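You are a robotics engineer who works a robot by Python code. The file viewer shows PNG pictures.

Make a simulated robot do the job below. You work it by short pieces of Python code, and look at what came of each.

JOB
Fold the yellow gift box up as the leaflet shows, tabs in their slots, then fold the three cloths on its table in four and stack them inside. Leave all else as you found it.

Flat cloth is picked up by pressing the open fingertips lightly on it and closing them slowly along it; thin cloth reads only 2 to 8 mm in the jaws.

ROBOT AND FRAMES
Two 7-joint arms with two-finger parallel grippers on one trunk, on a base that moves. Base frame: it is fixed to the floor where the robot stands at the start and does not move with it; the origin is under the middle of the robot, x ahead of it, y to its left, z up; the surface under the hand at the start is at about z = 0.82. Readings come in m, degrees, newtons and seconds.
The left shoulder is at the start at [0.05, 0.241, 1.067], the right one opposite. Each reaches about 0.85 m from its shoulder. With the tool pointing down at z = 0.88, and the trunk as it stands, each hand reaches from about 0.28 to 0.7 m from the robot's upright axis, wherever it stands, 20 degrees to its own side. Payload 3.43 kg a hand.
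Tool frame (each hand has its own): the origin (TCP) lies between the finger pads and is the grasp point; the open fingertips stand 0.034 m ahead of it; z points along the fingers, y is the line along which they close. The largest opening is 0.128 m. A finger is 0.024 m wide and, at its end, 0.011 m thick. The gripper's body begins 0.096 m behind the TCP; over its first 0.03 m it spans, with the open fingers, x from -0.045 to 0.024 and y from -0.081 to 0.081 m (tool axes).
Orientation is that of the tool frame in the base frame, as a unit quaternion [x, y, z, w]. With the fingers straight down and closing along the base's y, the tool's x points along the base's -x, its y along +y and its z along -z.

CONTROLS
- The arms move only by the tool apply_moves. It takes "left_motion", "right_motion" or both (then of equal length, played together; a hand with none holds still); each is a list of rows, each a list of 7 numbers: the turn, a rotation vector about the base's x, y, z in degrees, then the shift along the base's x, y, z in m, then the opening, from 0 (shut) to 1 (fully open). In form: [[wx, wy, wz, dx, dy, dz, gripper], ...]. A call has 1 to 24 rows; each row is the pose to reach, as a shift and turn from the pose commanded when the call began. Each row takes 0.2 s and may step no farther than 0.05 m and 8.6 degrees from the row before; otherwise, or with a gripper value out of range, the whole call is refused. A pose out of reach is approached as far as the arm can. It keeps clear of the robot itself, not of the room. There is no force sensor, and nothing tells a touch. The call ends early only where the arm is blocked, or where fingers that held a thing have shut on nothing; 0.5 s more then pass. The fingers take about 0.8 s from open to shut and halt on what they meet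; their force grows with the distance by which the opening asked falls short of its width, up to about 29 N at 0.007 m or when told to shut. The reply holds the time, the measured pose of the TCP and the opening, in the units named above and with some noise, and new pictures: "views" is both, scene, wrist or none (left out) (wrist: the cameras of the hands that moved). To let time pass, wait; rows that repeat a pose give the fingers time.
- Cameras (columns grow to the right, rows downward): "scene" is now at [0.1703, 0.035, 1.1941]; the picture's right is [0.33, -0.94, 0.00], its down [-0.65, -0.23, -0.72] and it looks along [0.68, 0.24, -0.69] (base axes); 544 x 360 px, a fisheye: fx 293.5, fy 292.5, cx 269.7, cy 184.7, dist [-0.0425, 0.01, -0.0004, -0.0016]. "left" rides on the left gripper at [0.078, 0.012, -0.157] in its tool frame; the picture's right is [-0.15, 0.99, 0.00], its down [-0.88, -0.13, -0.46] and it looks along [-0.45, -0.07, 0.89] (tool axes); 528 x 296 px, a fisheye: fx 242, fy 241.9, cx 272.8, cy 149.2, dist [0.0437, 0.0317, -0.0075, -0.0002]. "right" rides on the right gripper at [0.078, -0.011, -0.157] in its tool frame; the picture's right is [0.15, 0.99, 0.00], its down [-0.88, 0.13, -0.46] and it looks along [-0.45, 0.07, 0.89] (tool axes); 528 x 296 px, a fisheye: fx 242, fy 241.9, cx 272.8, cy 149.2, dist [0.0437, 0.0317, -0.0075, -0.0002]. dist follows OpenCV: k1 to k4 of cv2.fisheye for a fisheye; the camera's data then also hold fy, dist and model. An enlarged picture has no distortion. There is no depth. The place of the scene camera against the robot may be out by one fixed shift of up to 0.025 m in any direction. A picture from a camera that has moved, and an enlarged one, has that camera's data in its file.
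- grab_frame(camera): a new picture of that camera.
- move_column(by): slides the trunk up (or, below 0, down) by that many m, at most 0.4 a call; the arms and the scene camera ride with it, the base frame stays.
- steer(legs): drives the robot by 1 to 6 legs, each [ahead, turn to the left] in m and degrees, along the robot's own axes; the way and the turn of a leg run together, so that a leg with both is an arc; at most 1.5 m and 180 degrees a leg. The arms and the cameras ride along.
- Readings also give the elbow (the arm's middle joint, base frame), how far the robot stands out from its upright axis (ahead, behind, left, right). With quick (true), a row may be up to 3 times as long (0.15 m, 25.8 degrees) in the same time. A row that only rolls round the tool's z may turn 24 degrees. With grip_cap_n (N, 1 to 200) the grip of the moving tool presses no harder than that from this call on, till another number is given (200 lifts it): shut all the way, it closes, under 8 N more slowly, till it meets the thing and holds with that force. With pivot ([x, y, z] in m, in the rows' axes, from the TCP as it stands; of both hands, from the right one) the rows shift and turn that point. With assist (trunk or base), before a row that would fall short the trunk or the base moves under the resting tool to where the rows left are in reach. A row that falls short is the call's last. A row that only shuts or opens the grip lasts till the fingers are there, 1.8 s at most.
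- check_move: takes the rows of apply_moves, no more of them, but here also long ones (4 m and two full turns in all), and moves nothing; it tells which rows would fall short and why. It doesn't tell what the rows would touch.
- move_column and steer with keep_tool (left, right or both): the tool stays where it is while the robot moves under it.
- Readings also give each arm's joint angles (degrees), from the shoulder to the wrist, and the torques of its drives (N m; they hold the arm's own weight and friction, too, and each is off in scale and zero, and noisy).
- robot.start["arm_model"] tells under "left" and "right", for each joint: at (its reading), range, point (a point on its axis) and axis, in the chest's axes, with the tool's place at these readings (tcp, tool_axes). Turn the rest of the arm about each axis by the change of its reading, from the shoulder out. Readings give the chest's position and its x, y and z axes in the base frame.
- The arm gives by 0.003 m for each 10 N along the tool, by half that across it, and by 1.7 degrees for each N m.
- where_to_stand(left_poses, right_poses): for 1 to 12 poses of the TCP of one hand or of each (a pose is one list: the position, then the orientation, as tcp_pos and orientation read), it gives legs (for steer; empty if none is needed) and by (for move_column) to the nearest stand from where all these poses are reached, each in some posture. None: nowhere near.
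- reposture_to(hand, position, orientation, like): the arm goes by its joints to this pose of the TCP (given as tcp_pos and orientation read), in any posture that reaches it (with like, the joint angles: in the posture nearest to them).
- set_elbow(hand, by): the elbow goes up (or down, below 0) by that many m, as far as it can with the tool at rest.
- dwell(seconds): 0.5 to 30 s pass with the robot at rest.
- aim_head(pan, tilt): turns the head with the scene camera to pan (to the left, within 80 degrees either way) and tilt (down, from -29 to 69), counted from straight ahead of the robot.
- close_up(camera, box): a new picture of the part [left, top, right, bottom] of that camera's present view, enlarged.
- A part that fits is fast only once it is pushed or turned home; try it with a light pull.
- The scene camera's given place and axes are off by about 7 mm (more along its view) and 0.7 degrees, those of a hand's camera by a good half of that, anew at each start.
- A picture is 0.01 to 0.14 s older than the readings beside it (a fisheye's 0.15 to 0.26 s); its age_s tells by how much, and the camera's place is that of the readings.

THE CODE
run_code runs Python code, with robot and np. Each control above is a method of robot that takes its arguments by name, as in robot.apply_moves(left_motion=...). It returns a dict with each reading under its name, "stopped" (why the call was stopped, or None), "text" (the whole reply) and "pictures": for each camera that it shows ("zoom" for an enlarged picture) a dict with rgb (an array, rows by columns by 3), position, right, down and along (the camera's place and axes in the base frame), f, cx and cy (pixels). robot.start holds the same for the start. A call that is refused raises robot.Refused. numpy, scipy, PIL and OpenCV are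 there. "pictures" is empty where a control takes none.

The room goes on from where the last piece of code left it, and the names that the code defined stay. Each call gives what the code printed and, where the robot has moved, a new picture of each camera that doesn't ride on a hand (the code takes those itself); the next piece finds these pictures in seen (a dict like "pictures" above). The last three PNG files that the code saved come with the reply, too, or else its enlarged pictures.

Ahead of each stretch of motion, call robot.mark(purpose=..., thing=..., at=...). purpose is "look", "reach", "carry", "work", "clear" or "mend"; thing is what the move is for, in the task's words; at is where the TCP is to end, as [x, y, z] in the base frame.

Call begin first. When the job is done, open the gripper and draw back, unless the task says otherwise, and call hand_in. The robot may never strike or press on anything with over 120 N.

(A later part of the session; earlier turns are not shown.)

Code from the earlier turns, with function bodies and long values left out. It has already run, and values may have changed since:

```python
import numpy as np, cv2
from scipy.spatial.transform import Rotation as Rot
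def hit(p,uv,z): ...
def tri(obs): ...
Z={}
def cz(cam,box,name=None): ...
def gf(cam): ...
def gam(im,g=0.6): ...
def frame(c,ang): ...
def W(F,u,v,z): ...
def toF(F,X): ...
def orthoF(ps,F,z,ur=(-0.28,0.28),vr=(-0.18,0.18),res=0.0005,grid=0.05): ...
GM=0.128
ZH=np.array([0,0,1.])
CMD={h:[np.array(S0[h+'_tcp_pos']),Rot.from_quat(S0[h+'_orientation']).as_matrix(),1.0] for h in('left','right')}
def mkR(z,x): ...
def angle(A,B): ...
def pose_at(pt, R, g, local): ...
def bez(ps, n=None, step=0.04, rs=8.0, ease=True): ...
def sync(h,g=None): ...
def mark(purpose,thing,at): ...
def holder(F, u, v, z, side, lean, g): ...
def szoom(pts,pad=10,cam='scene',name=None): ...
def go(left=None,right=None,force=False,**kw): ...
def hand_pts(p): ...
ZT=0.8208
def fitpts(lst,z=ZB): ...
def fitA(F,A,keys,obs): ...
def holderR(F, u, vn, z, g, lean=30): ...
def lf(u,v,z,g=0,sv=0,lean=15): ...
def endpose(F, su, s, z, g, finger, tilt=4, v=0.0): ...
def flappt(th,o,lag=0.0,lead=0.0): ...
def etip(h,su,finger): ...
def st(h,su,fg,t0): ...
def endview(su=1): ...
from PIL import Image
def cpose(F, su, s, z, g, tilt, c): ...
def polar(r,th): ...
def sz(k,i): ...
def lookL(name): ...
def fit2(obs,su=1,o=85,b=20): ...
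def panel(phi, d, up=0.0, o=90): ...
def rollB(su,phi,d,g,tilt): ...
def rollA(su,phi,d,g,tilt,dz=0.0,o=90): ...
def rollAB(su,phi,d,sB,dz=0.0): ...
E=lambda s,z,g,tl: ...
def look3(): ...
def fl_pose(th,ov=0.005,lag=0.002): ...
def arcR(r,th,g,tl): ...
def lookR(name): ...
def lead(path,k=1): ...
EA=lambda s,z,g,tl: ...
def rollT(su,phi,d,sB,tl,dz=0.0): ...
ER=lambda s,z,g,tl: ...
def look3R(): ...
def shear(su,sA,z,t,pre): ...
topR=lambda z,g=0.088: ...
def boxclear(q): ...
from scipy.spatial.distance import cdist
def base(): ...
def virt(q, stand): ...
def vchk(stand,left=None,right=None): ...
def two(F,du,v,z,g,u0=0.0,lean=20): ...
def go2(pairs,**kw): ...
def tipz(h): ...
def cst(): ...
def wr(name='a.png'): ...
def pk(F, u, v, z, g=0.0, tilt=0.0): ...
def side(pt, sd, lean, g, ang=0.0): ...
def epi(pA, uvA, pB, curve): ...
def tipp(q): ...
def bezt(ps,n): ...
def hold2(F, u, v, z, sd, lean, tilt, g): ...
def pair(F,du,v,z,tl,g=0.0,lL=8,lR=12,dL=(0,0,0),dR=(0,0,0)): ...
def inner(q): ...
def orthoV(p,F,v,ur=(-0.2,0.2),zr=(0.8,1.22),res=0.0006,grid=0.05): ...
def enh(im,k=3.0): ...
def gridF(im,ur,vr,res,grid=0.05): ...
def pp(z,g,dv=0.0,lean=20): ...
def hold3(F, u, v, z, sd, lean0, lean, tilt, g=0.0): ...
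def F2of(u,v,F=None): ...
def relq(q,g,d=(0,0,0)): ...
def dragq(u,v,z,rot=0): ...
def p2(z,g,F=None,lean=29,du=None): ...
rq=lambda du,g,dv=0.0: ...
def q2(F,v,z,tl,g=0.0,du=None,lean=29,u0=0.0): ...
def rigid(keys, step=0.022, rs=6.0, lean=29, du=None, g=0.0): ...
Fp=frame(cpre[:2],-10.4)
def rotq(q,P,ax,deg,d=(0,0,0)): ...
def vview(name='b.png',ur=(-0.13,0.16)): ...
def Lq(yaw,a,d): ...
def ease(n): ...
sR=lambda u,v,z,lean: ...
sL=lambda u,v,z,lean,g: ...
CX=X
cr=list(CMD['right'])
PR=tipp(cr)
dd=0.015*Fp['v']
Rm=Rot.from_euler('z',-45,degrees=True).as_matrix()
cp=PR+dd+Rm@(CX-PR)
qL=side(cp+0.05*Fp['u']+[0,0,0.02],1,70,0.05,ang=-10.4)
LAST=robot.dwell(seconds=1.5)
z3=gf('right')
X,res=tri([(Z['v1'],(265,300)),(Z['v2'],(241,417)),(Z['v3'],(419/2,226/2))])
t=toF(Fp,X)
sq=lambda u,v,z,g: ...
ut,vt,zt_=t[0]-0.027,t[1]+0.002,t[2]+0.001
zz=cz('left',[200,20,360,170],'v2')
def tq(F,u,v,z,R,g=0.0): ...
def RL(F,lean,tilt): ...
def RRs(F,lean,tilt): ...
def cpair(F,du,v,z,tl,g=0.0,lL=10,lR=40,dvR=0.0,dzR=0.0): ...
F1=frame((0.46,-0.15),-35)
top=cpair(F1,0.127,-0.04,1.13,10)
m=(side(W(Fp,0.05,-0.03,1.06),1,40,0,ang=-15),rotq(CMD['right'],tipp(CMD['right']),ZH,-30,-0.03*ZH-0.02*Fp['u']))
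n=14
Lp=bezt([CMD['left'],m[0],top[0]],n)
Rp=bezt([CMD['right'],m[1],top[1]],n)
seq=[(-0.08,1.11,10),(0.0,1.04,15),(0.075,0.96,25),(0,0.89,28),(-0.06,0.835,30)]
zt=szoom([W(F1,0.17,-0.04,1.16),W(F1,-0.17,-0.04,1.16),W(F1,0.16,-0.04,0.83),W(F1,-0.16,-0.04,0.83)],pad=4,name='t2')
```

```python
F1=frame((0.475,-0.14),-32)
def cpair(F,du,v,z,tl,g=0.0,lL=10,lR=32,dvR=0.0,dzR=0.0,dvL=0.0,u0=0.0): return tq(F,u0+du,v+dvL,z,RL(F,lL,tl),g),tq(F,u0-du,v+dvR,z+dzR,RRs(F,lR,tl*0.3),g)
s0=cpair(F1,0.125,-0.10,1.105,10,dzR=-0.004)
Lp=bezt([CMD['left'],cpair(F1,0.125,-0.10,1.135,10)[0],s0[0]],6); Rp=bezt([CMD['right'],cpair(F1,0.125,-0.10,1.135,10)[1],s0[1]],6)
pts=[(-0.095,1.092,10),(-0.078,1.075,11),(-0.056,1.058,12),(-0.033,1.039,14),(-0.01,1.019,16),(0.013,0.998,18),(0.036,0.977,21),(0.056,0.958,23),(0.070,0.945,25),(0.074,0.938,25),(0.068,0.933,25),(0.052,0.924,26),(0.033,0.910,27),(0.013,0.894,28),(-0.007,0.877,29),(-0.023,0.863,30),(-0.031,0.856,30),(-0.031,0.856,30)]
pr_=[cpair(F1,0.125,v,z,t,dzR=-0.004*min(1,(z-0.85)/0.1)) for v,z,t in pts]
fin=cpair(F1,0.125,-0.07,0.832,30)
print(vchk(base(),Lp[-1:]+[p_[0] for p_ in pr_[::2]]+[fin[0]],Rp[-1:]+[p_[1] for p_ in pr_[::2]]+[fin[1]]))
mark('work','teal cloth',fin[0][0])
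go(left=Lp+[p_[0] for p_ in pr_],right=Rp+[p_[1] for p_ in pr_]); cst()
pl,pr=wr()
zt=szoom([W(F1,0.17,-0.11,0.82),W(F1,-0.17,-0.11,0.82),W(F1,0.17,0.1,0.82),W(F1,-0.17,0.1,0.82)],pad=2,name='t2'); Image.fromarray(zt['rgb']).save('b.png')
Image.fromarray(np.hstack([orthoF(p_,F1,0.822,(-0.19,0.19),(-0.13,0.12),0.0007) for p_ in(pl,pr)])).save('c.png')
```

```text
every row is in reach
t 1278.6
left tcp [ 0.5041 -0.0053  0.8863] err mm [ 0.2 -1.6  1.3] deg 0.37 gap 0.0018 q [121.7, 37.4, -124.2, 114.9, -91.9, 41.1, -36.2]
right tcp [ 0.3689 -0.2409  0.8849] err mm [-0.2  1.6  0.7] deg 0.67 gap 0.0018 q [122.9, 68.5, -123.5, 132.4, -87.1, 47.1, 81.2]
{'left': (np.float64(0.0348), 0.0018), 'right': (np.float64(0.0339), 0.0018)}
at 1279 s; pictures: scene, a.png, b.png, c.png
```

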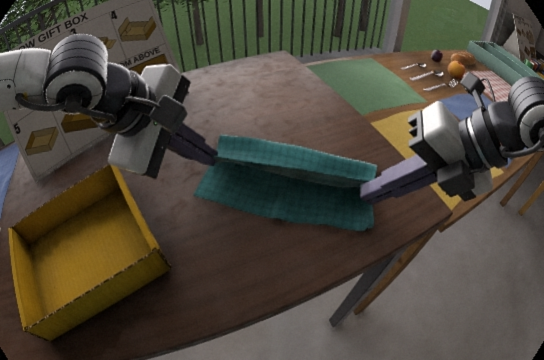

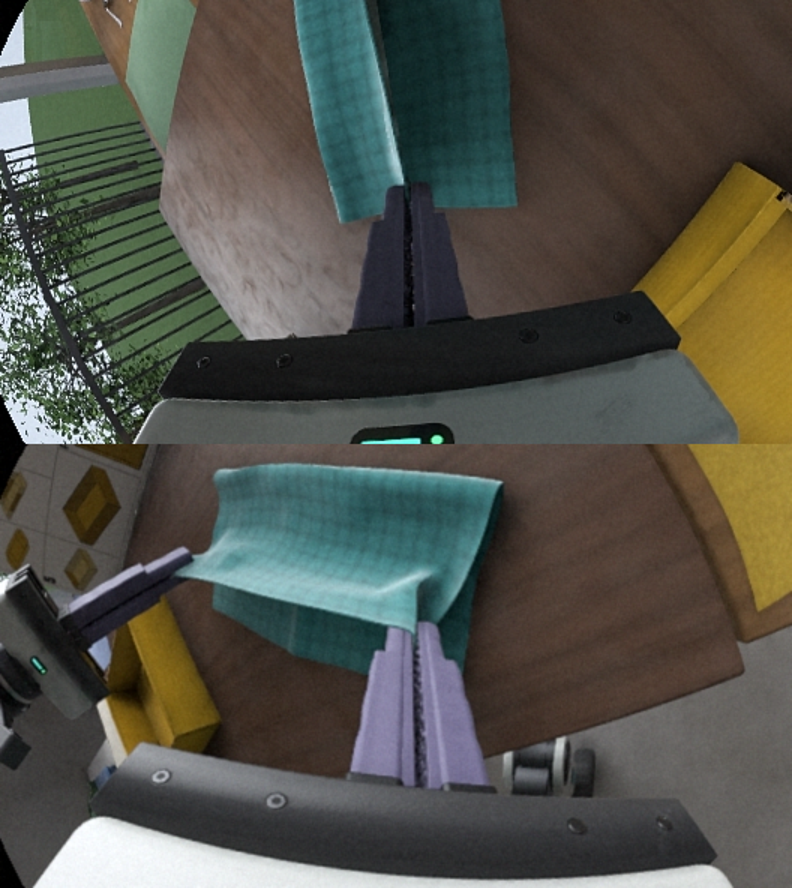

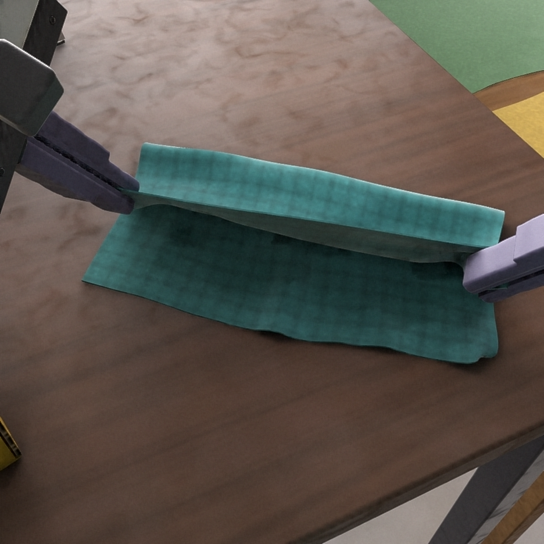

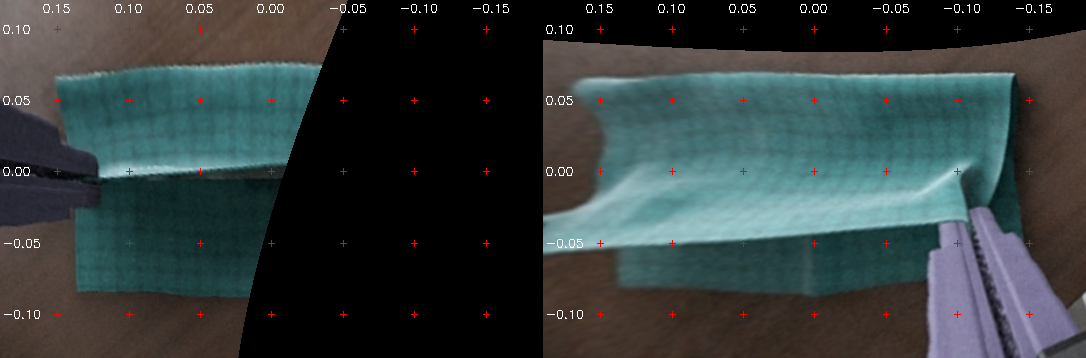

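```python
for uv in((82,281),(497,356),(477,364),(290,337)): print(toF(F1,hit(Z['t2'],uv,0.822)).round(4))
def fq(vL,vR,zL,zR,g,duL=0.124,duR=0.125): return tq(F1,duL,vL,zL,RL(F1,10,30),g),tq(F1,-duR,vR,zR,RRs(F1,32,9),g)
seq=[fq(-0.038,-0.04,0.850,0.851,0),fq(-0.050,-0.055,0.841,0.843,0),fq(-0.058,-0.066,0.835,0.838,0),fq(-0.060,-0.068,0.834,0.837,0),fq(-0.060,-0.068,0.834,0.837,0)]
mark('work','teal cloth',seq[-1][0][0])
go2(seq,quiet=True); cst()
pl,pr=wr()
zt=szoom([W(F1,0.17,-0.11,0.82),W(F1,-0.17,-0.11,0.82),W(F1,0.17,0.1,0.82),W(F1,-0.17,0.1,0.82)],pad=2,name='t2'); Image.fromarray(zt['rgb']).save('b.png')
```

```text
[ 0.1295 -0.0829  0.822 ]
[-0.152  -0.0601  0.822 ]
[-0.1404 -0.0698  0.822 ]
[-0.022 -0.085  0.822]
{'left': (np.float64(0.012), 0.0018), 'right': (np.float64(0.0146), 0.0018)}
at 1280 s; pictures: scene, a.png, b.png
```

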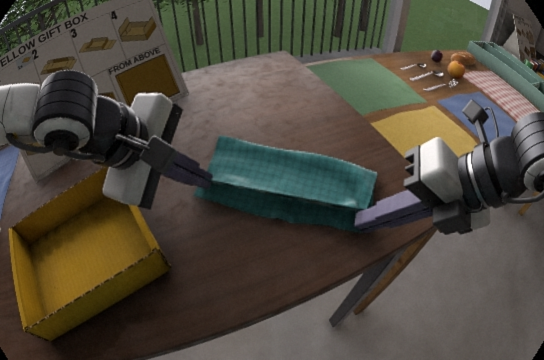

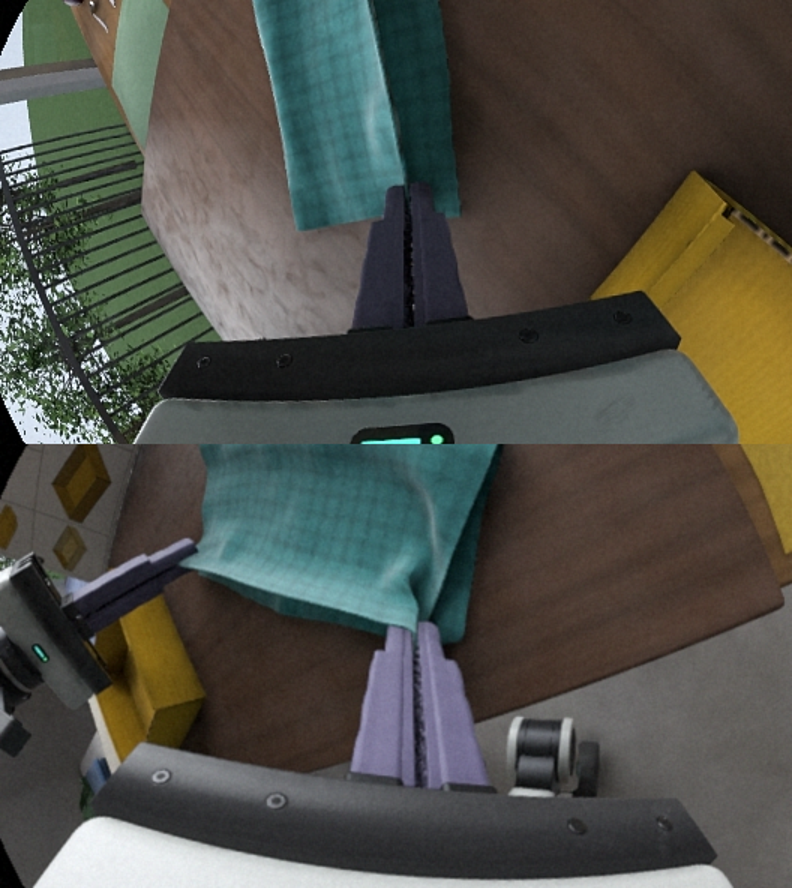

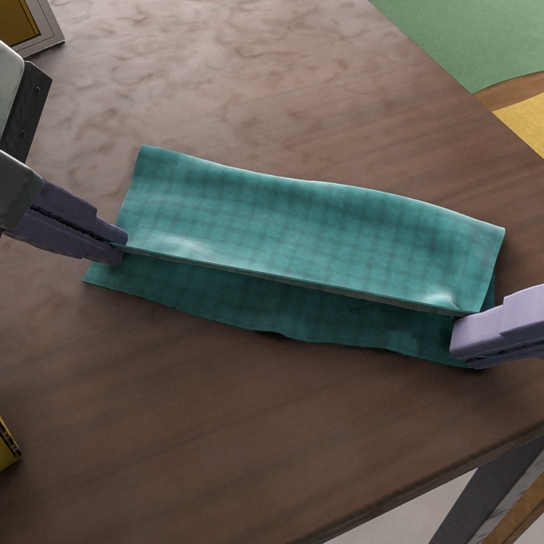

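```python
cl,cr=CMD['left'],CMD['right']; U,V=F1['u'],F1['v']
l1=relq(cl,0.02,-0.002*V+0.003*ZH); l2=relq(cl,0.026,0.004*U-0.006*V+0.004*ZH); l3=relq(cl,0.028,0.018*U-0.010*V+0.006*ZH); l4=relq(cl,0.03,0.035*U-0.012*V+0.016*ZH)
r1=relq(cr,0.02,0.003*ZH); r2=relq(cr,0.026,-0.003*U+0.004*ZH); r3=relq(cr,0.028,-0.016*U+0.008*ZH); r4=relq(cr,0.03,-0.033*U+0.02*ZH)
G2=0.07
aL=holder(F2of(0.0,-0.075),0,0,0.885,1,31,G2/GM); aR=holder(F2of(-0.002,0.055),0,0,0.885,-1,29,G2/GM)
Lp=[l1,l2,l2,l3,l4]+bez([l4,relq(l4,0.04,0.07*ZH),holder(F2of(0.07,-0.08),0,0,0.93,1,31,G2/GM),aL],20,rs=8.4)
Rp=[r1,r2,r2,r3,r4]+bez([r4,relq(r4,0.04,0.07*ZH-0.01*U),holder(F2of(-0.11,0.03),0,0,0.95,-1,20,G2/GM),aR],rs=8.4)
print(len(Lp),len(Rp),angle(r4[1],aR[1]))
Lp=Lp[:5]+bez([l4,relq(l4,0.04,0.07*ZH),holder(F2of(0.07,-0.08),0,0,0.93,1,31,G2/GM),aL],len(Rp)-5,rs=8.4)
print([cdist(hand_pts(a),hand_pts(b)).min().round(3) for a,b in zip(Lp,Rp)],[boxclear(a) for a in Lp],[hand_pts(a)[:,2].min().round(3) for a in Rp])
idx=np.unique(np.linspace(0,len(Rp)-1,24).round().astype(int))
print(vchk(base(),[Lp[i] for i in idx],[Rp[i] for i in idx]))
```

```text
25 27 169.7028450422859
[np.float64(0.18), np.float64(0.186), np.float64(0.186), np.float64(0.213), np.float64(0.246), np.float64(0.25), np.float64(0.249), np.float64(0.245), np.float64(0.243), np.float64(0.234), np.float64(0.227), np.float64(0.221), np.float64(0.212), np.float64(0.204), np.float64(0.195), np.float64(0.186), np.float64(0.176), np.float64(0.162), np.float64(0.147), np.float64(0.132), np.float64(0.118), np.float64(0.105), np.float64(0.093), np.float64(0.084), np.float64(0.082), np.float64(0.086), np.float64(0.088)] [np.float64(0.901), np.float64(0.902), np.float64(0.902), np.float64(0.904), np.float64(0.903), np.float64(0.915), np.float64(0.929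), np.float64(0.947), np.float64(0.953), np.float64(0.958), np.float64(0.962), np.float64(0.966), np.float64(0.969), np.float64(0.972), np.float64(0.975), np.float64(1.059), np.float64(1.06), np.float64(1.062), np.float64(1.064), np.float64(1.064), np.float64(1.062), np.float64(1.058), np.float64(1.054), np.float64(1.049), np.float64(1.042), None, None] [np.float64(0.828), np.float64(0.828), np.float64(0.828), np.float64(0.831), np.float64(0.843), np.float64(0.859), np.float64(0.871), np.float64(0.879), np.float64(0.885), np.float64(0.89), np.float64(0.894), np.float64(0.898), np.float64(0.901), np.float64(0.904), np.float64(0.906), np.float64(0.909), np.float64(0.911), np.float64(0.913), np.float64(0.914), np.float64(0.915), np.float64(0.915), np.float64(0.915), np.float64(0.914), np.float64(0.911), np.float64(0.906), np.float64(0.893), np.float64(0.885)]
right hand would fall short: row 24 (row 24: joint 6 at its end (1 is at the shoulder); short by 0.01 m and 1.0 degrees; no clear posture reaches the last pose from here; it does with the base 0.1 m ahead and 0.0 to the left; it does with the tool turned by [2.0, -14.0, -5.0] degrees about the base axes; with assist the robot lo
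at 1280 s; pictures: scene
```

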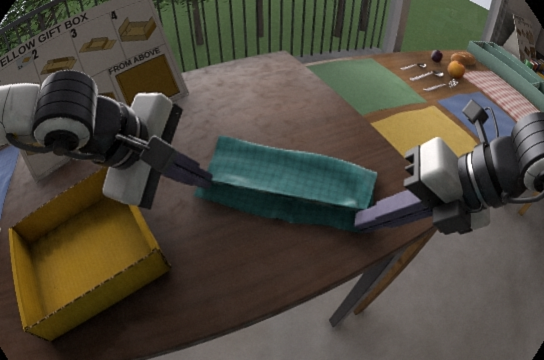

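```python
import inspect
ps=gf('scene'); pl,pr=wr('a.png')
Image.fromarray(ps['rgb']).resize((1088,720)).save('b.png')
Image.fromarray(orthoF(ps,F1,ZT+0.004,(-0.22,0.22),(-0.16,0.16),0.0005)).save('c.png')
cst(); print(base())
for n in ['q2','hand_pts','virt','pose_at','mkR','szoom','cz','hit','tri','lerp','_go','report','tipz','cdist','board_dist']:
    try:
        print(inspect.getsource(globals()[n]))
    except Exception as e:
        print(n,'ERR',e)
```

```text
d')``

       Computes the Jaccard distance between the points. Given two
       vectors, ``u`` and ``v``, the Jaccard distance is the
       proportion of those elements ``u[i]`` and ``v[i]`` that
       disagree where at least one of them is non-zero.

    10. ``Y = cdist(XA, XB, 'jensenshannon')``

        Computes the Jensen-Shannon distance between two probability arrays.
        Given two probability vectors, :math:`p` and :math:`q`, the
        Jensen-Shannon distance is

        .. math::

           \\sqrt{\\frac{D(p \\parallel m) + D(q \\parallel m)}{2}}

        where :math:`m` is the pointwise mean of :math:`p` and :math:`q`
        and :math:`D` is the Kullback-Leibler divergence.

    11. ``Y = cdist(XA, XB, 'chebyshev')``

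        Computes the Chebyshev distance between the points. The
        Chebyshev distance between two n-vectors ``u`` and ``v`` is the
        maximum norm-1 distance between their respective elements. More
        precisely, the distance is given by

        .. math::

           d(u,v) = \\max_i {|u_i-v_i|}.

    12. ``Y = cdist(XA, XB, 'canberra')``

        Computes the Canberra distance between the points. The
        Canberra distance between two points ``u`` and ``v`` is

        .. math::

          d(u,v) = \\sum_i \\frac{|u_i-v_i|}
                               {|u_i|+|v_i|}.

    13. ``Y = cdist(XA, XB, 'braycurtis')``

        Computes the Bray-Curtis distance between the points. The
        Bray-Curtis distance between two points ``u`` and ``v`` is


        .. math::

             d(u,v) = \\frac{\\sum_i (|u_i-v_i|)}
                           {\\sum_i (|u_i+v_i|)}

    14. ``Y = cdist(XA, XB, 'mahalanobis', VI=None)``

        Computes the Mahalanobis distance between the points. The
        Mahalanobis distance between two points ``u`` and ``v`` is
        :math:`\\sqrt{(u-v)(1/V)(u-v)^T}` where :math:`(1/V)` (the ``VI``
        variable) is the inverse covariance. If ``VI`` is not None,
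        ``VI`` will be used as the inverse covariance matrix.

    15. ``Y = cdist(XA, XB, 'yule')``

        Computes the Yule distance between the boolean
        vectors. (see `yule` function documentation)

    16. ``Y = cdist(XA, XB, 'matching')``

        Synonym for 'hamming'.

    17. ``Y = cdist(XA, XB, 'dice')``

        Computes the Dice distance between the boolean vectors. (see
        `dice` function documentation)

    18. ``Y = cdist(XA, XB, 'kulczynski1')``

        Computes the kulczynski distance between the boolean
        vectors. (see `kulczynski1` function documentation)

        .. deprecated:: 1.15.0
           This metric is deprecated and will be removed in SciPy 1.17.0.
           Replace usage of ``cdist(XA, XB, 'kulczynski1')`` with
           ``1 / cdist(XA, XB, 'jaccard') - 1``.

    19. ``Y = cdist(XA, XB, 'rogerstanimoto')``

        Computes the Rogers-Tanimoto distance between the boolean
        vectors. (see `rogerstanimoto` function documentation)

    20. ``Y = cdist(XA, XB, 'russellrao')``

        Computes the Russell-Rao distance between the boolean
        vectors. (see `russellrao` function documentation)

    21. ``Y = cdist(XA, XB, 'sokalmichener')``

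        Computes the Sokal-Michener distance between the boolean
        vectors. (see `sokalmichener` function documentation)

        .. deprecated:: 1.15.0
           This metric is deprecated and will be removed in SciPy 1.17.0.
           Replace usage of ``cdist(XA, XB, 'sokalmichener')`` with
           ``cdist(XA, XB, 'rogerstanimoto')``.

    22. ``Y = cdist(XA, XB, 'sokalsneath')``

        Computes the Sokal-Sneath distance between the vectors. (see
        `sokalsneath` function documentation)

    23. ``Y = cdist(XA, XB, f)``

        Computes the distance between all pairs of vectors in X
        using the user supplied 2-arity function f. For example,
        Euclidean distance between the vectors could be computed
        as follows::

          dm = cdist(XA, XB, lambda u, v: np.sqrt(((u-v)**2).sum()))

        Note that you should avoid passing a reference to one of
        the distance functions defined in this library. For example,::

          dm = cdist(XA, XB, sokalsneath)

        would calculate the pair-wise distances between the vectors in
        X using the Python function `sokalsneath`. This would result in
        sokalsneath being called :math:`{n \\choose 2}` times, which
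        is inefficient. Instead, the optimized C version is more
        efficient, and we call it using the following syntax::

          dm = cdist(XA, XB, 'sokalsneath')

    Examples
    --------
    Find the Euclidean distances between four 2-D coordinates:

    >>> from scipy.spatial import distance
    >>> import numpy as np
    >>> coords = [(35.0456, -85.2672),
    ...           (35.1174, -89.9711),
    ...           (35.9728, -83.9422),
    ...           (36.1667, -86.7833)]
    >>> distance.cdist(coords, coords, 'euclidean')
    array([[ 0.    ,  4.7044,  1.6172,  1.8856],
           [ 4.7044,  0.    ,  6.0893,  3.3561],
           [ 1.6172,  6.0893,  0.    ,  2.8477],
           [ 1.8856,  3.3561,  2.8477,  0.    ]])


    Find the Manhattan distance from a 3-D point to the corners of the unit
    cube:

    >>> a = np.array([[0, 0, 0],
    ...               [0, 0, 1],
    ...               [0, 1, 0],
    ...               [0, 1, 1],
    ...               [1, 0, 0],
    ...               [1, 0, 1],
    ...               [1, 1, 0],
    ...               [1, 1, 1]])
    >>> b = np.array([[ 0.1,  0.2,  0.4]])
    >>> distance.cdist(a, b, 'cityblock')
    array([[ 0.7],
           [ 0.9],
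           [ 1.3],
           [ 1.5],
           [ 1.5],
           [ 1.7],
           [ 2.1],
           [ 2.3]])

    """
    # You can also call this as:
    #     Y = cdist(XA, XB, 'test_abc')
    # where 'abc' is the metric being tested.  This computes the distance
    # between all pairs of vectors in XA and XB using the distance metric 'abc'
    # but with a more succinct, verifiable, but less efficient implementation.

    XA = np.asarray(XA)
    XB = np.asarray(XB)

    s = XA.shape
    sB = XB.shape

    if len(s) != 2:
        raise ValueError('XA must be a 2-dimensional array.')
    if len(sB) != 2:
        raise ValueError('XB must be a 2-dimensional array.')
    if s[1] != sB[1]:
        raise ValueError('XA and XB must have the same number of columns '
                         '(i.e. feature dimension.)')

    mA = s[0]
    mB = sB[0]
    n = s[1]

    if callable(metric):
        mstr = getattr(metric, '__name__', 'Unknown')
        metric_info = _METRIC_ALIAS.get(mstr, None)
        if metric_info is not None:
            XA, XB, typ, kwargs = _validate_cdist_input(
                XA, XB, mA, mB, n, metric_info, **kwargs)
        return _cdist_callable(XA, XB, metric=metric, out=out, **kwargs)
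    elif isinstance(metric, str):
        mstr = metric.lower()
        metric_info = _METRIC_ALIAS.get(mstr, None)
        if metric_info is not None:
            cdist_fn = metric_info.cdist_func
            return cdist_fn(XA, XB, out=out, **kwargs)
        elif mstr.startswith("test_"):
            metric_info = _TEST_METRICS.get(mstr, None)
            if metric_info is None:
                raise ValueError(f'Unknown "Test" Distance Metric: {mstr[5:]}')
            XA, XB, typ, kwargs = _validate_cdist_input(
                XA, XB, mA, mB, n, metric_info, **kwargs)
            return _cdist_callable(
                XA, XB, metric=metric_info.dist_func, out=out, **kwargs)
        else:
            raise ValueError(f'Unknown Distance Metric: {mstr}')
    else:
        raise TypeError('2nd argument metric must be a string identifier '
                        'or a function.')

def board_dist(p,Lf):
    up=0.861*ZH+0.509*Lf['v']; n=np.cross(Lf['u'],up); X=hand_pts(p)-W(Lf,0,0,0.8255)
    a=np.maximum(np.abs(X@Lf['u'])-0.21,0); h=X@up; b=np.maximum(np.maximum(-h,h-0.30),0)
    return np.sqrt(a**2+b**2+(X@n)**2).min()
at 1280 s; pictures: a.png, b.png, c.png
```

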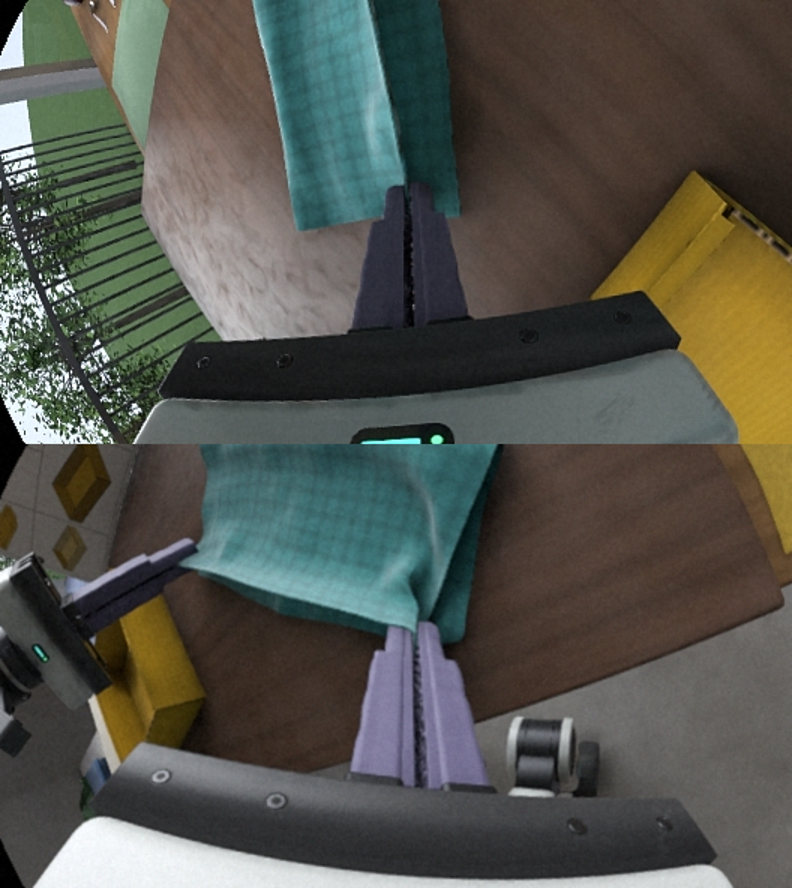

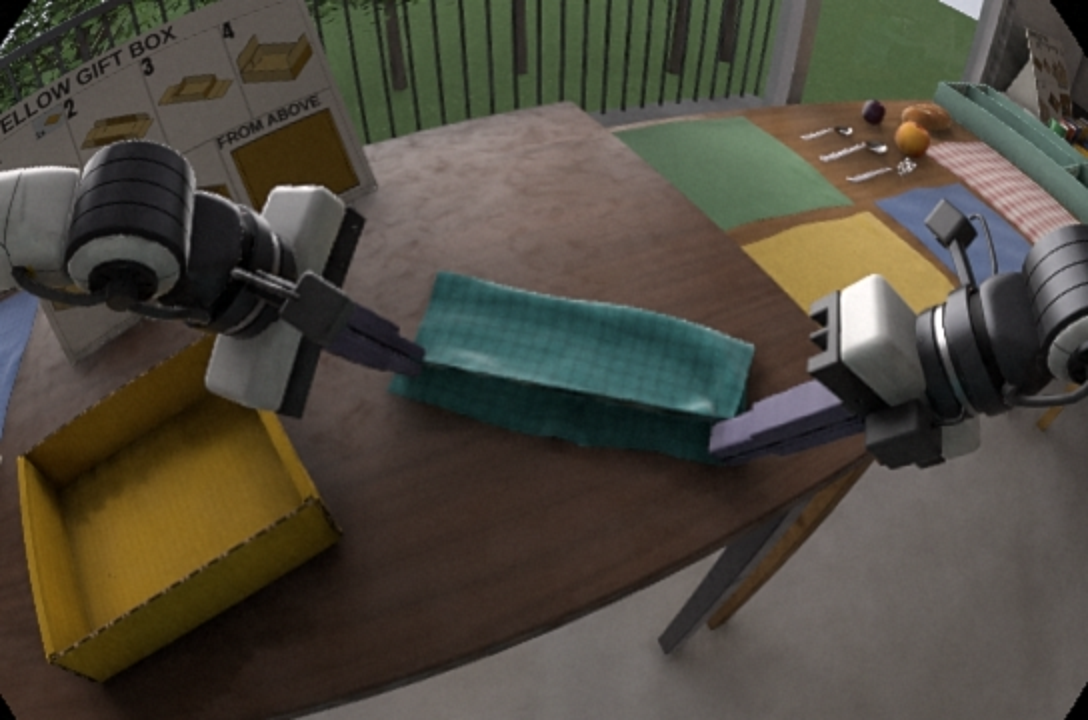

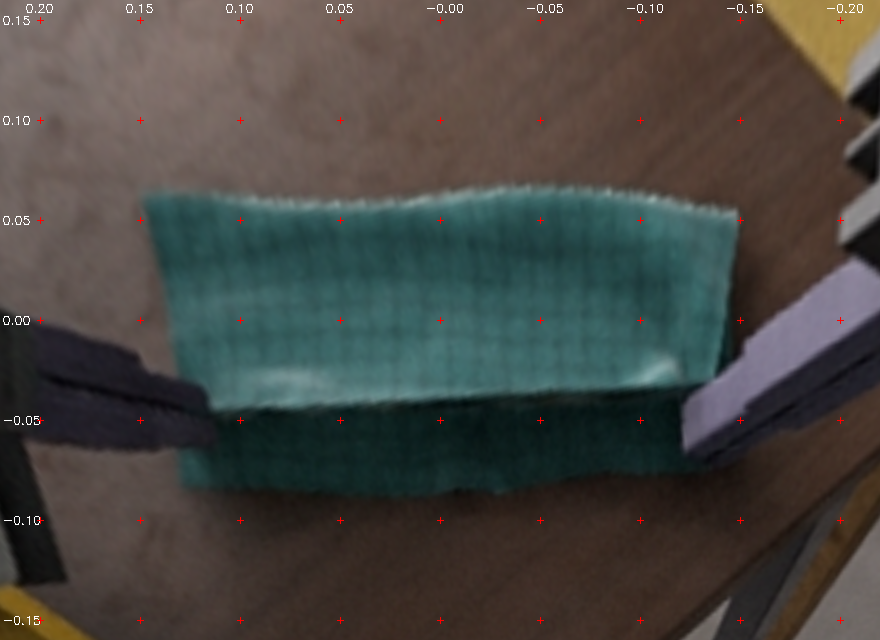

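```python
print(len(Lp),len(Rp))
for a,b in zip(Lp,Rp): print(toF(F1,tipp(a)).round(3),round(a[2]*GM,3),boxclear(a),'|',toF(F1,tipp(b)).round(3),round(b[2]*GM,3),round(cdist(hand_pts(a),hand_pts(b)).min(),3))
print(LAST['text'])
```

```text
27 27
[ 0.124 -0.062  0.837] 0.02 0.901 | [-0.125 -0.068  0.84 ] 0.02 0.18
[ 0.128 -0.066  0.838] 0.026 0.902 | [-0.128 -0.068  0.841] 0.026 0.186
[ 0.128 -0.066  0.838] 0.026 0.902 | [-0.128 -0.068  0.841] 0.026 0.186
[ 0.142 -0.07   0.84 ] 0.028 0.904 | [-0.141 -0.068  0.845] 0.028 0.213
[ 0.159 -0.072  0.85 ] 0.03 0.903 | [-0.158 -0.068  0.857] 0.03 0.246
[ 0.158 -0.072  0.862] 0.032 0.915 | [-0.158 -0.066  0.874] 0.033 0.25
[ 0.153 -0.072  0.877] 0.036 0.929 | [-0.155 -0.063  0.888] 0.036 0.249
[ 0.149 -0.071  0.886] 0.038 0.947 | [-0.151 -0.059  0.897] 0.039 0.245
[ 0.144 -0.071  0.893] 0.041 0.953 | [-0.147 -0.056  0.904] 0.041 0.243
[ 0.138 -0.071  0.898] 0.043 0.958 | [-0.143 -0.052  0.909] 0.043 0.234
[ 0.133 -0.07   0.902] 0.045 0.962 | [-0.139 -0.049  0.914] 0.045 0.227
[ 0.128 -0.07   0.906] 0.047 0.966 | [-0.134 -0.045  0.918] 0.047 0.221
[ 0.122 -0.07   0.909] 0.049 0.969 | [-0.13  -0.042  0.921] 0.049 0.212
[ 0.117 -0.07   0.911] 0.05 0.972 | [-0.125 -0.038  0.923] 0.051 0.204
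[ 0.111 -0.069  0.913] 0.052 0.975 | [-0.121 -0.034  0.925] 0.052 0.195
[ 0.105 -0.069  0.914] 0.054 1.059 | [-0.116 -0.029  0.927] 0.054 0.186
[ 0.098 -0.069  0.916] 0.056 1.06 | [-0.111 -0.025  0.928] 0.056 0.176
[ 0.092 -0.069  0.916] 0.057 1.062 | [-0.106 -0.02   0.929] 0.057 0.162
[ 0.085 -0.068  0.917] 0.059 1.064 | [-0.1   -0.014  0.929] 0.059 0.147
[ 0.078 -0.068  0.917] 0.061 1.064 | [-0.094 -0.009  0.928] 0.061 0.132
[ 0.07  -0.068  0.916] 0.062 1.062 | [-0.087 -0.002  0.927] 0.062 0.118
[ 0.061 -0.068  0.915] 0.064 1.058 | [-0.079  0.004  0.926] 0.064 0.105
[ 0.052 -0.067  0.913] 0.066 1.054 | [-0.07   0.011  0.923] 0.065 0.093
[ 0.041 -0.067  0.91 ] 0.067 1.049 | [-0.059  0.019  0.919] 0.067 0.084
[ 0.027 -0.066  0.905] 0.069 1.042 | [-0.043  0.029  0.912] 0.068 0.082
[ 0.008 -0.065  0.896] 0.07 None | [-0.017  0.04   0.899] 0.07 0.086
[-0.    -0.065  0.891] 0.07 None | [-0.002  0.045  0.891] 0.07 0.088
t: 1279.9
left_tcp_pos: [0.4799, 0.0099, 0.8636]
left_orientation: [-0.445, 0.853, -0.266, 0.052]
left_finger_gap: 0.0018
left_joint angles: [118.3, 41.8, -123.5, 121.4, -101.3, 42.5, -29.8]
left_joint torques: [11.38, 0.0, 4.84, -2.09, -0.55, 0.3, -0.01]
left_elbow: [0.342, 0.38, 1.173]
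right_tcp_pos: [0.3374, -0.222, 0.8656]
right_orientation: [0.926, -0.243, 0.148, -0.247]
right_finger_gap: 0.0018
right_joint angles: [117.7, 70.3, -121.5, 139.7, -97.0, 47.3, 90.0]
right_joint torques: [7.06, -2.26, 4.53, -0.74, -0.02, 0.27, 0.08]
right_elbow: [0.064, -0.548, 1.115]
left joints allow a turn about the tool's z of: [150.0, -210.0]
right joints allow a turn about the tool's z of: [80.0, -260.0]
trunk travel left (down, up): [-0.239, 0.162]
robot x, y, heading: [0.0022, -0.001, -10.5]
stands out: [0.5, 0.28, 0.51, 0.59]
chest position: [0.0001, -0.0, 1.0683]
chest axes: [[0.9837, -0.1799, -0.0001], [0.1799, 0.9837, 0.0], [0.0001, 0.0, 1.0]]
head pan, tilt: [-5.1, 50.1]
at 1280 s; pictures: none, as the robot has not moved
```

```python
mark('clear','teal cloth',Lp[5][0])
r=go(left=Lp[:6],right=Rp[:6],quiet=True)
mark('reach','teal cloth',Lp[15][0])
r=go(left=Lp[6:16],right=Rp[6:16],quiet=True); cst()
ps=gf('scene'); pl,pr=wr('a.png')
Image.fromarray(ps['rgb']).resize((1088,720)).save('b.png')
Image.fromarray(np.vstack([orthoF(p,F1,ZT+0.004,(-0.2,0.2),(-0.12,0.1),0.0005) for p in (ps,pl,pr)])).save('c.png')
```

```text
{'left': (np.float64(0.0885), 0.055), 'right': (np.float64(0.0998), 0.055)}
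at 1284 s; pictures: scene, a.png, b.png, c.png
```

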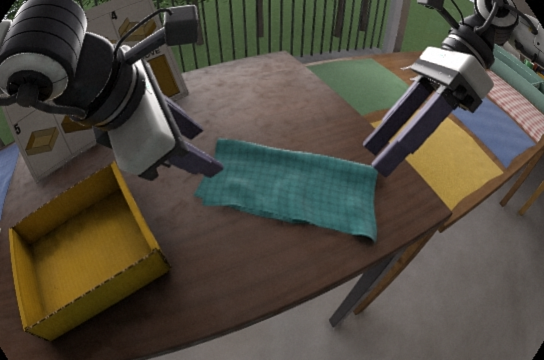

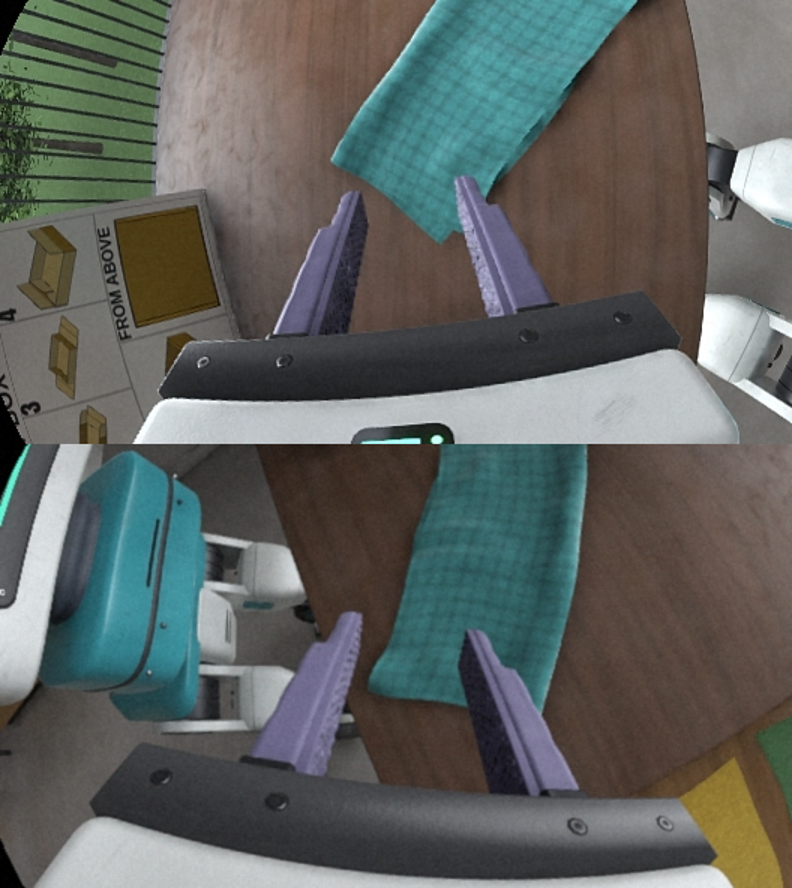

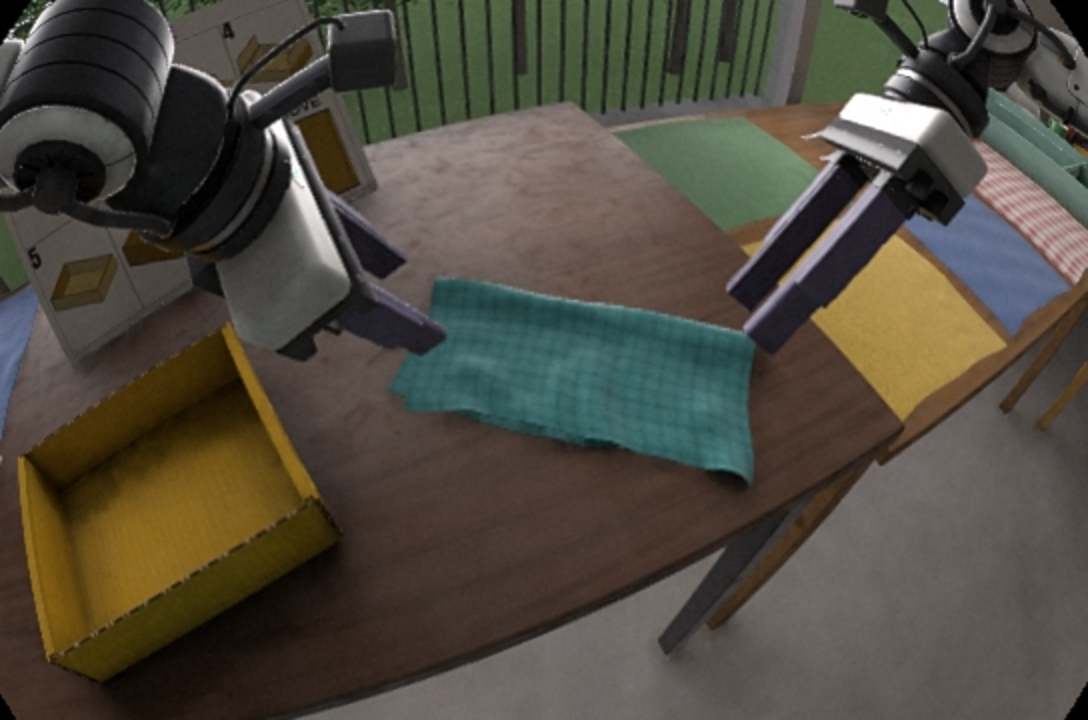

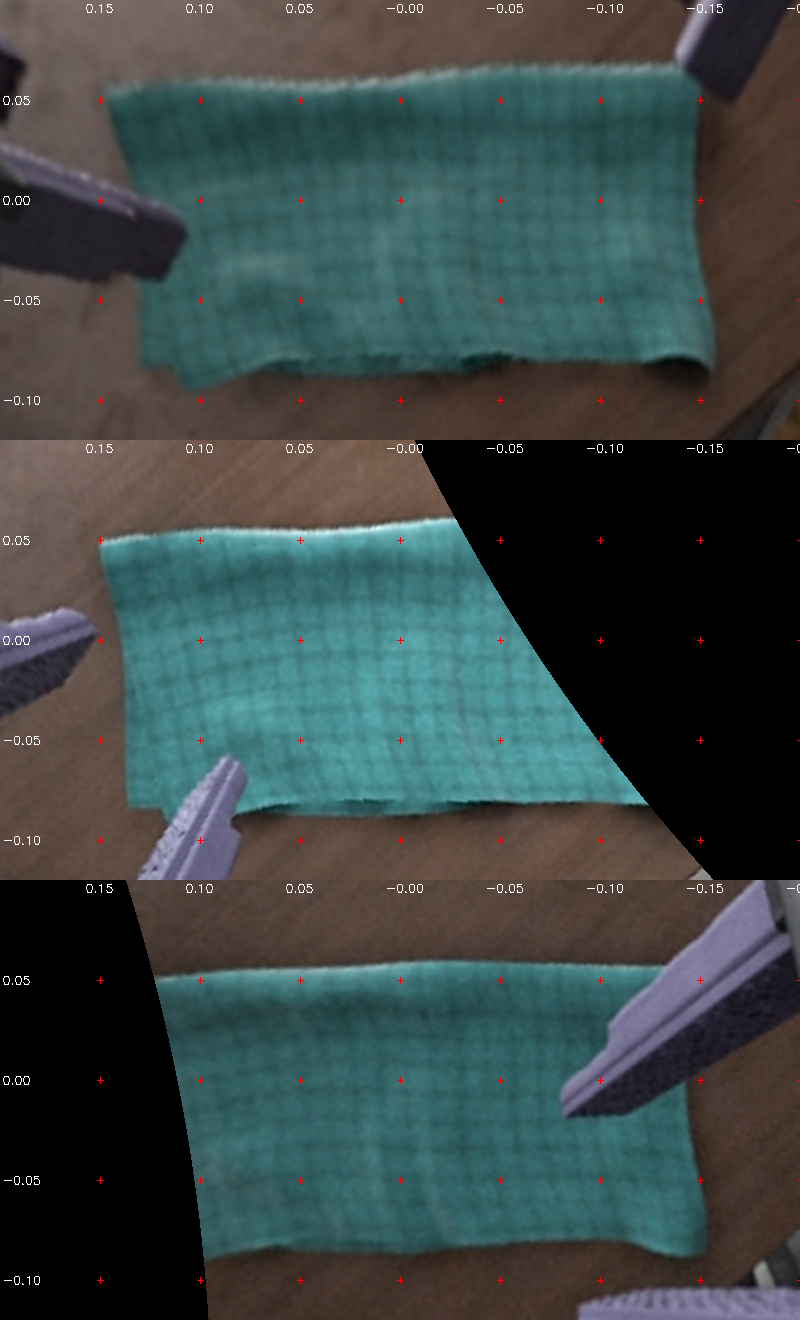

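```python
F2=F2of(-0.002,-0.012); DU=0.060
gL,gR=p2(ZT-0.001,0.068); hL,hR=p2(0.865,0.068)
print(toF(F1,tipp(gL)).round(3),toF(F1,tipp(gR)).round(3))
pL=bez([CMD['left'],relq(hL,0.068,(0,0,0.04)),hL]); pR=bez([CMD['right'],relq(hR,0.068,(0,0,0.04)),hR])
n=max(len(pL),len(pR)); pL=bez([CMD['left'],relq(hL,0.068,(0,0,0.04)),hL],n); pR=bez([CMD['right'],relq(hR,0.068,(0,0,0.04)),hR],n)
print(len(pL),len(pR),[round(cdist(hand_pts(a),hand_pts(b)).min(),3) for a,b in zip(pL,pR)])
for hd in (0,3,6,10):
    print(hd,vchk((0.002,-0.001,hd),[CMD['left']]+pL+[gL,relq(gL,0,(0,0,0.1)),relq(gL,0,(0,0,0.2))],[CMD['right']]+pR+[gR,relq(gR,0,(0,0,0.1)),relq(gR,0,(0,0,0.2))]))
```

```text
[-0.002 -0.062  0.826] [-0.002  0.038  0.826]
12 12 [np.float64(0.176), np.float64(0.157), np.float64(0.136), np.float64(0.118), np.float64(0.102), np.float64(0.09), np.float64(0.082), np.float64(0.073), np.float64(0.068), np.float64(0.069), np.float64(0.074), np.float64(0.078)]
0 right hand would fall short: row 16 (row 16: joint 3, 6 at its end (1 is at the shoulder); short by 0.005 m and 0.0 degrees; the last pose is in reach with the trunk moved by 0.05 m; with assist the robot looks for a place from which the rows are in reach)
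3 every row is in reach
6 every row is in reach
10 every row is in reach
at 1284 s; pictures: scene
```

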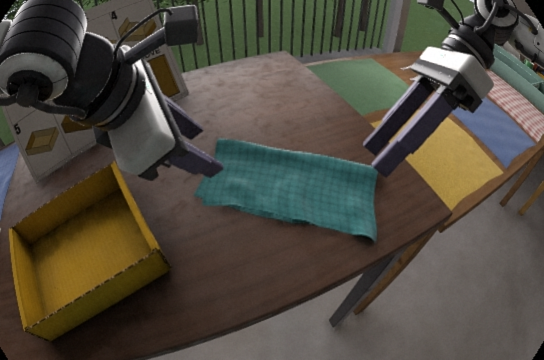

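```python
mark('reach','teal cloth',hL[0])
r=robot.steer(legs=[[0,17.5]],keep_tool='both'); LAST=r; print(r['stopped'],base())
for h in('left','right'): 
    old=CMD[h][0].copy(); sync(h); print(h,(CMD[h][0]-old).round(4))
n=12; pL=bez([CMD['left'],relq(hL,0.068,(0,0,0.04)),hL],n); pR=bez([CMD['right'],relq(hR,0.068,(0,0,0.04)),hR],n)
r=go(left=pL+[hL],right=pR+[hR]); cst()
ps=gf('scene'); pl,pr=wr('a.png')
Image.fromarray(np.vstack([orthoF(p,F1,ZT+0.004,(-0.2,0.2),(-0.12,0.1),0.0005) for p in (ps,pl,pr)])).save('c.png')
```

```text
None [-0.0013, 0.0013, 6.7]
left [ 0.0002 -0.0035  0.0001]
right [-0.0014 -0.0031  0.0003]
t 1290.6
left tcp [ 0.4076 -0.1007  0.9005] err mm [-0.2 -0.3 -0.1] deg 0.13 gap 0.0669 q [122.4, -4.3, -109.0, 103.7, -91.5, 52.0, 73.5]
right tcp [ 0.52   -0.1703  0.9006] err mm [0.3 0.  0. ] deg 0.06 gap 0.0681 q [99.1, 37.1, -99.5, 63.1, -55.2, 102.0, -113.1]
{'left': (np.float64(0.0441), 0.0669), 'right': (np.float64(0.0443), 0.0681)}
at 1291 s; pictures: scene, a.png, c.png
```

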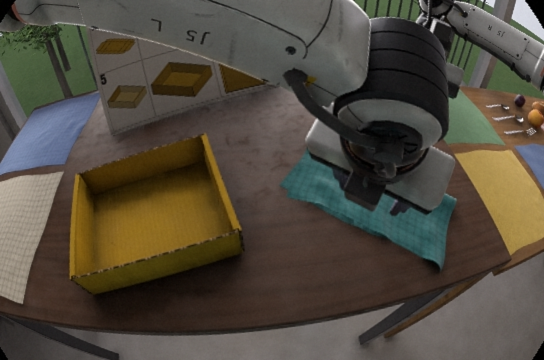

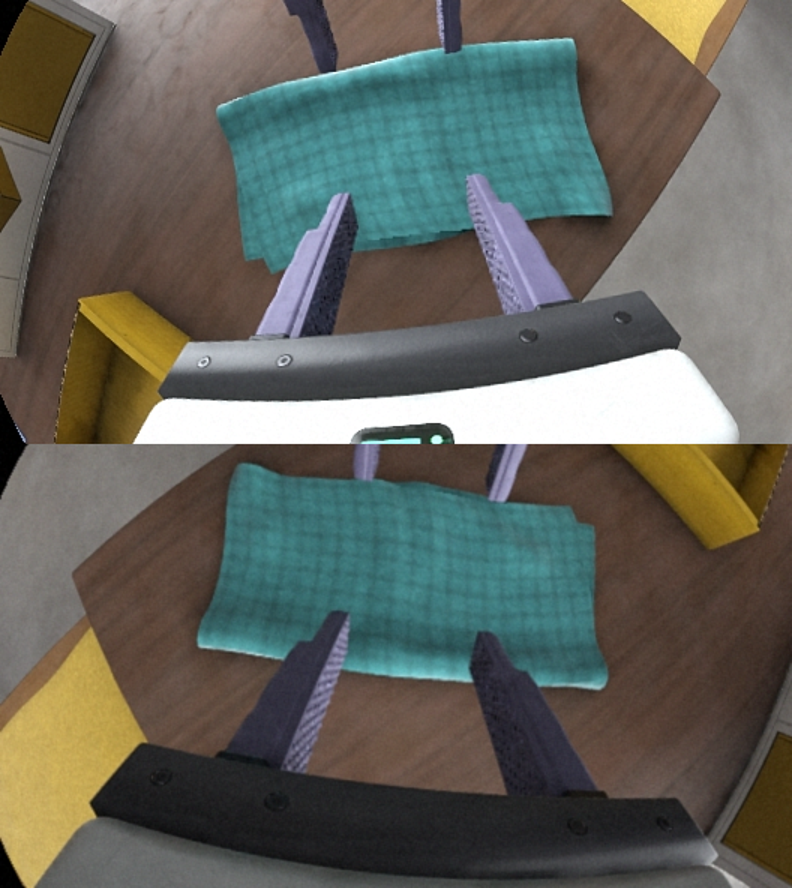

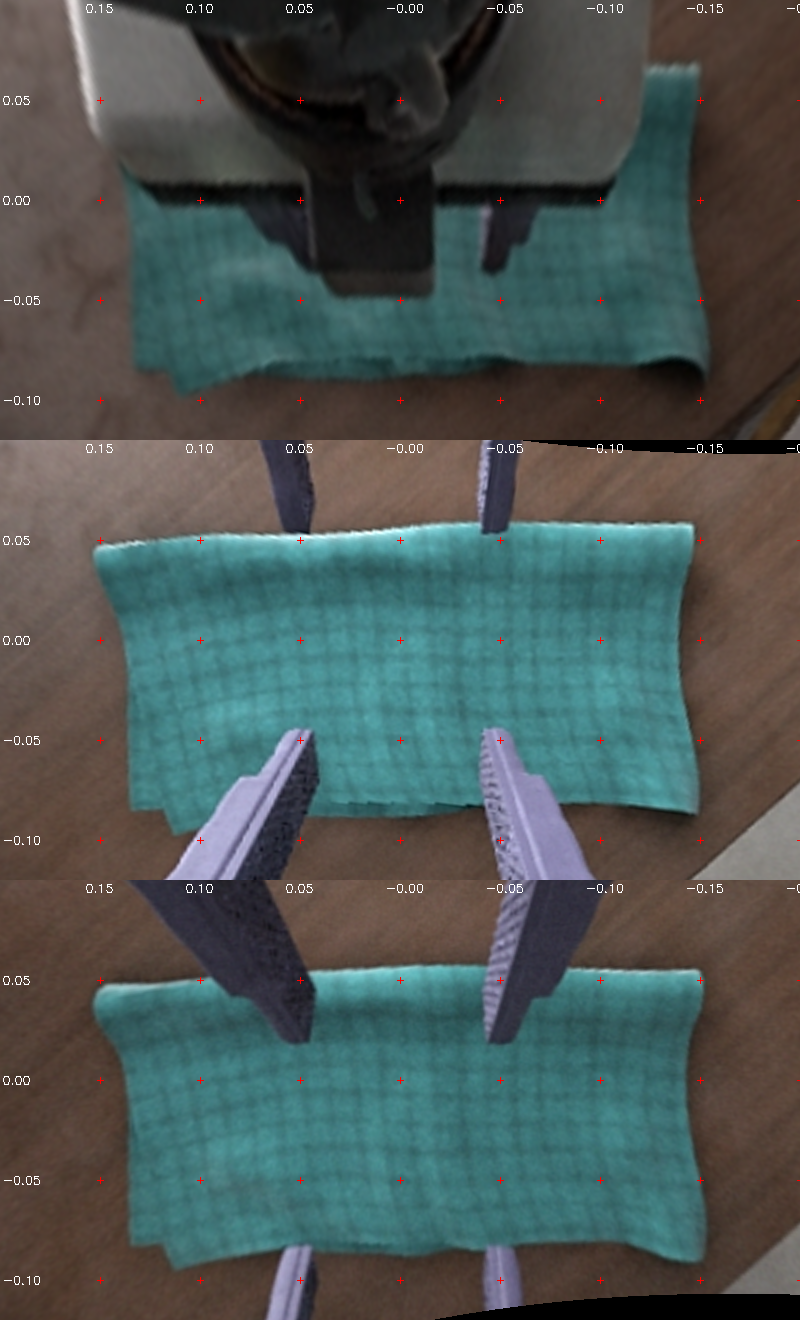

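```python
F2=F2of(-0.002,-0.015); DU=0.057
gL,gR=p2(ZT-0.001,0.068)
mark('reach','teal cloth',gL[0])
r=go2([p2(0.845,0.068),p2(0.829,0.068),p2(0.822,0.068),(gL,gR),(gL,gR)],quiet=True); cst()
mark('work','teal cloth',gL[0])
r=go2([p2(ZT-0.001,0.0)],grip_cap_n=6,quiet=True); cst()
pl,pr=wr('a.png')
```

```text
{'left': (np.float64(0.0016), 0.0669), 'right': (np.float64(0.0016), 0.0681)}
{'left': (np.float64(0.0015), 0.0044), 'right': (np.float64(0.0017), 0.0115)}
at 1298 s; pictures: scene, a.png
```

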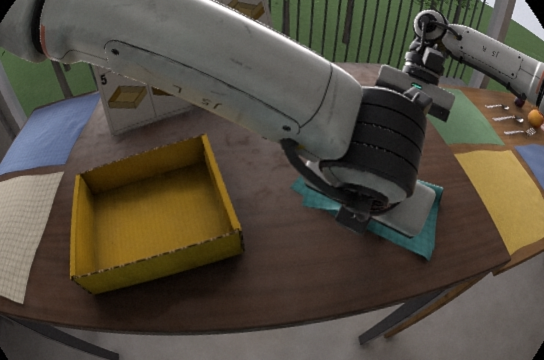

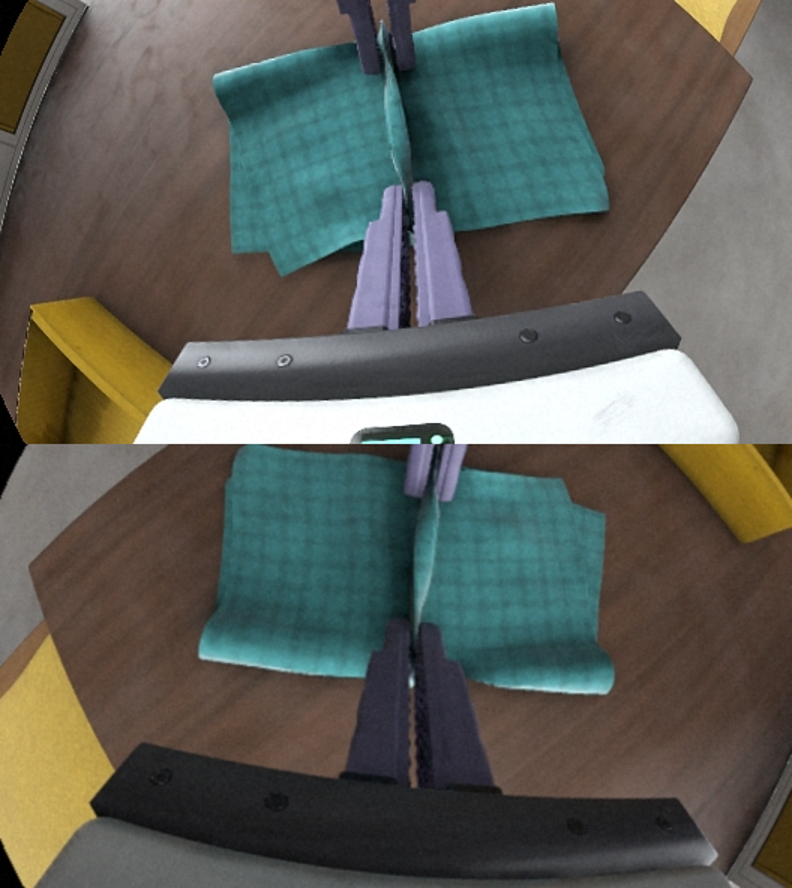

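```python
r=go2([p2(ZT-0.001,0.0)]*2,grip_cap_n=200,quiet=True); cst()
pl,pr=wr('a.png')
Image.fromarray(np.vstack([orthoF(p,F1,ZT+0.003,(-0.2,0.2),(-0.12,0.1),0.0005) for p in (pl,pr)])).save('c.png')
z1=robot.close_up(camera='left',box=[220,80,330,190])['pictures']['zoom']['rgb']; z2=robot.close_up(camera='right',box=[230,0,340,110])['pictures']['zoom']['rgb']
Image.fromarray(np.hstack([cv2.resize(z1,(600,600)),cv2.resize(z2,(600,600))])).save('b.png')
```

```text
{'left': (np.float64(0.0016), 0.0044), 'right': (np.float64(0.0016), 0.0044)}
at 1298 s; pictures: scene, a.png, c.png, b.png
```

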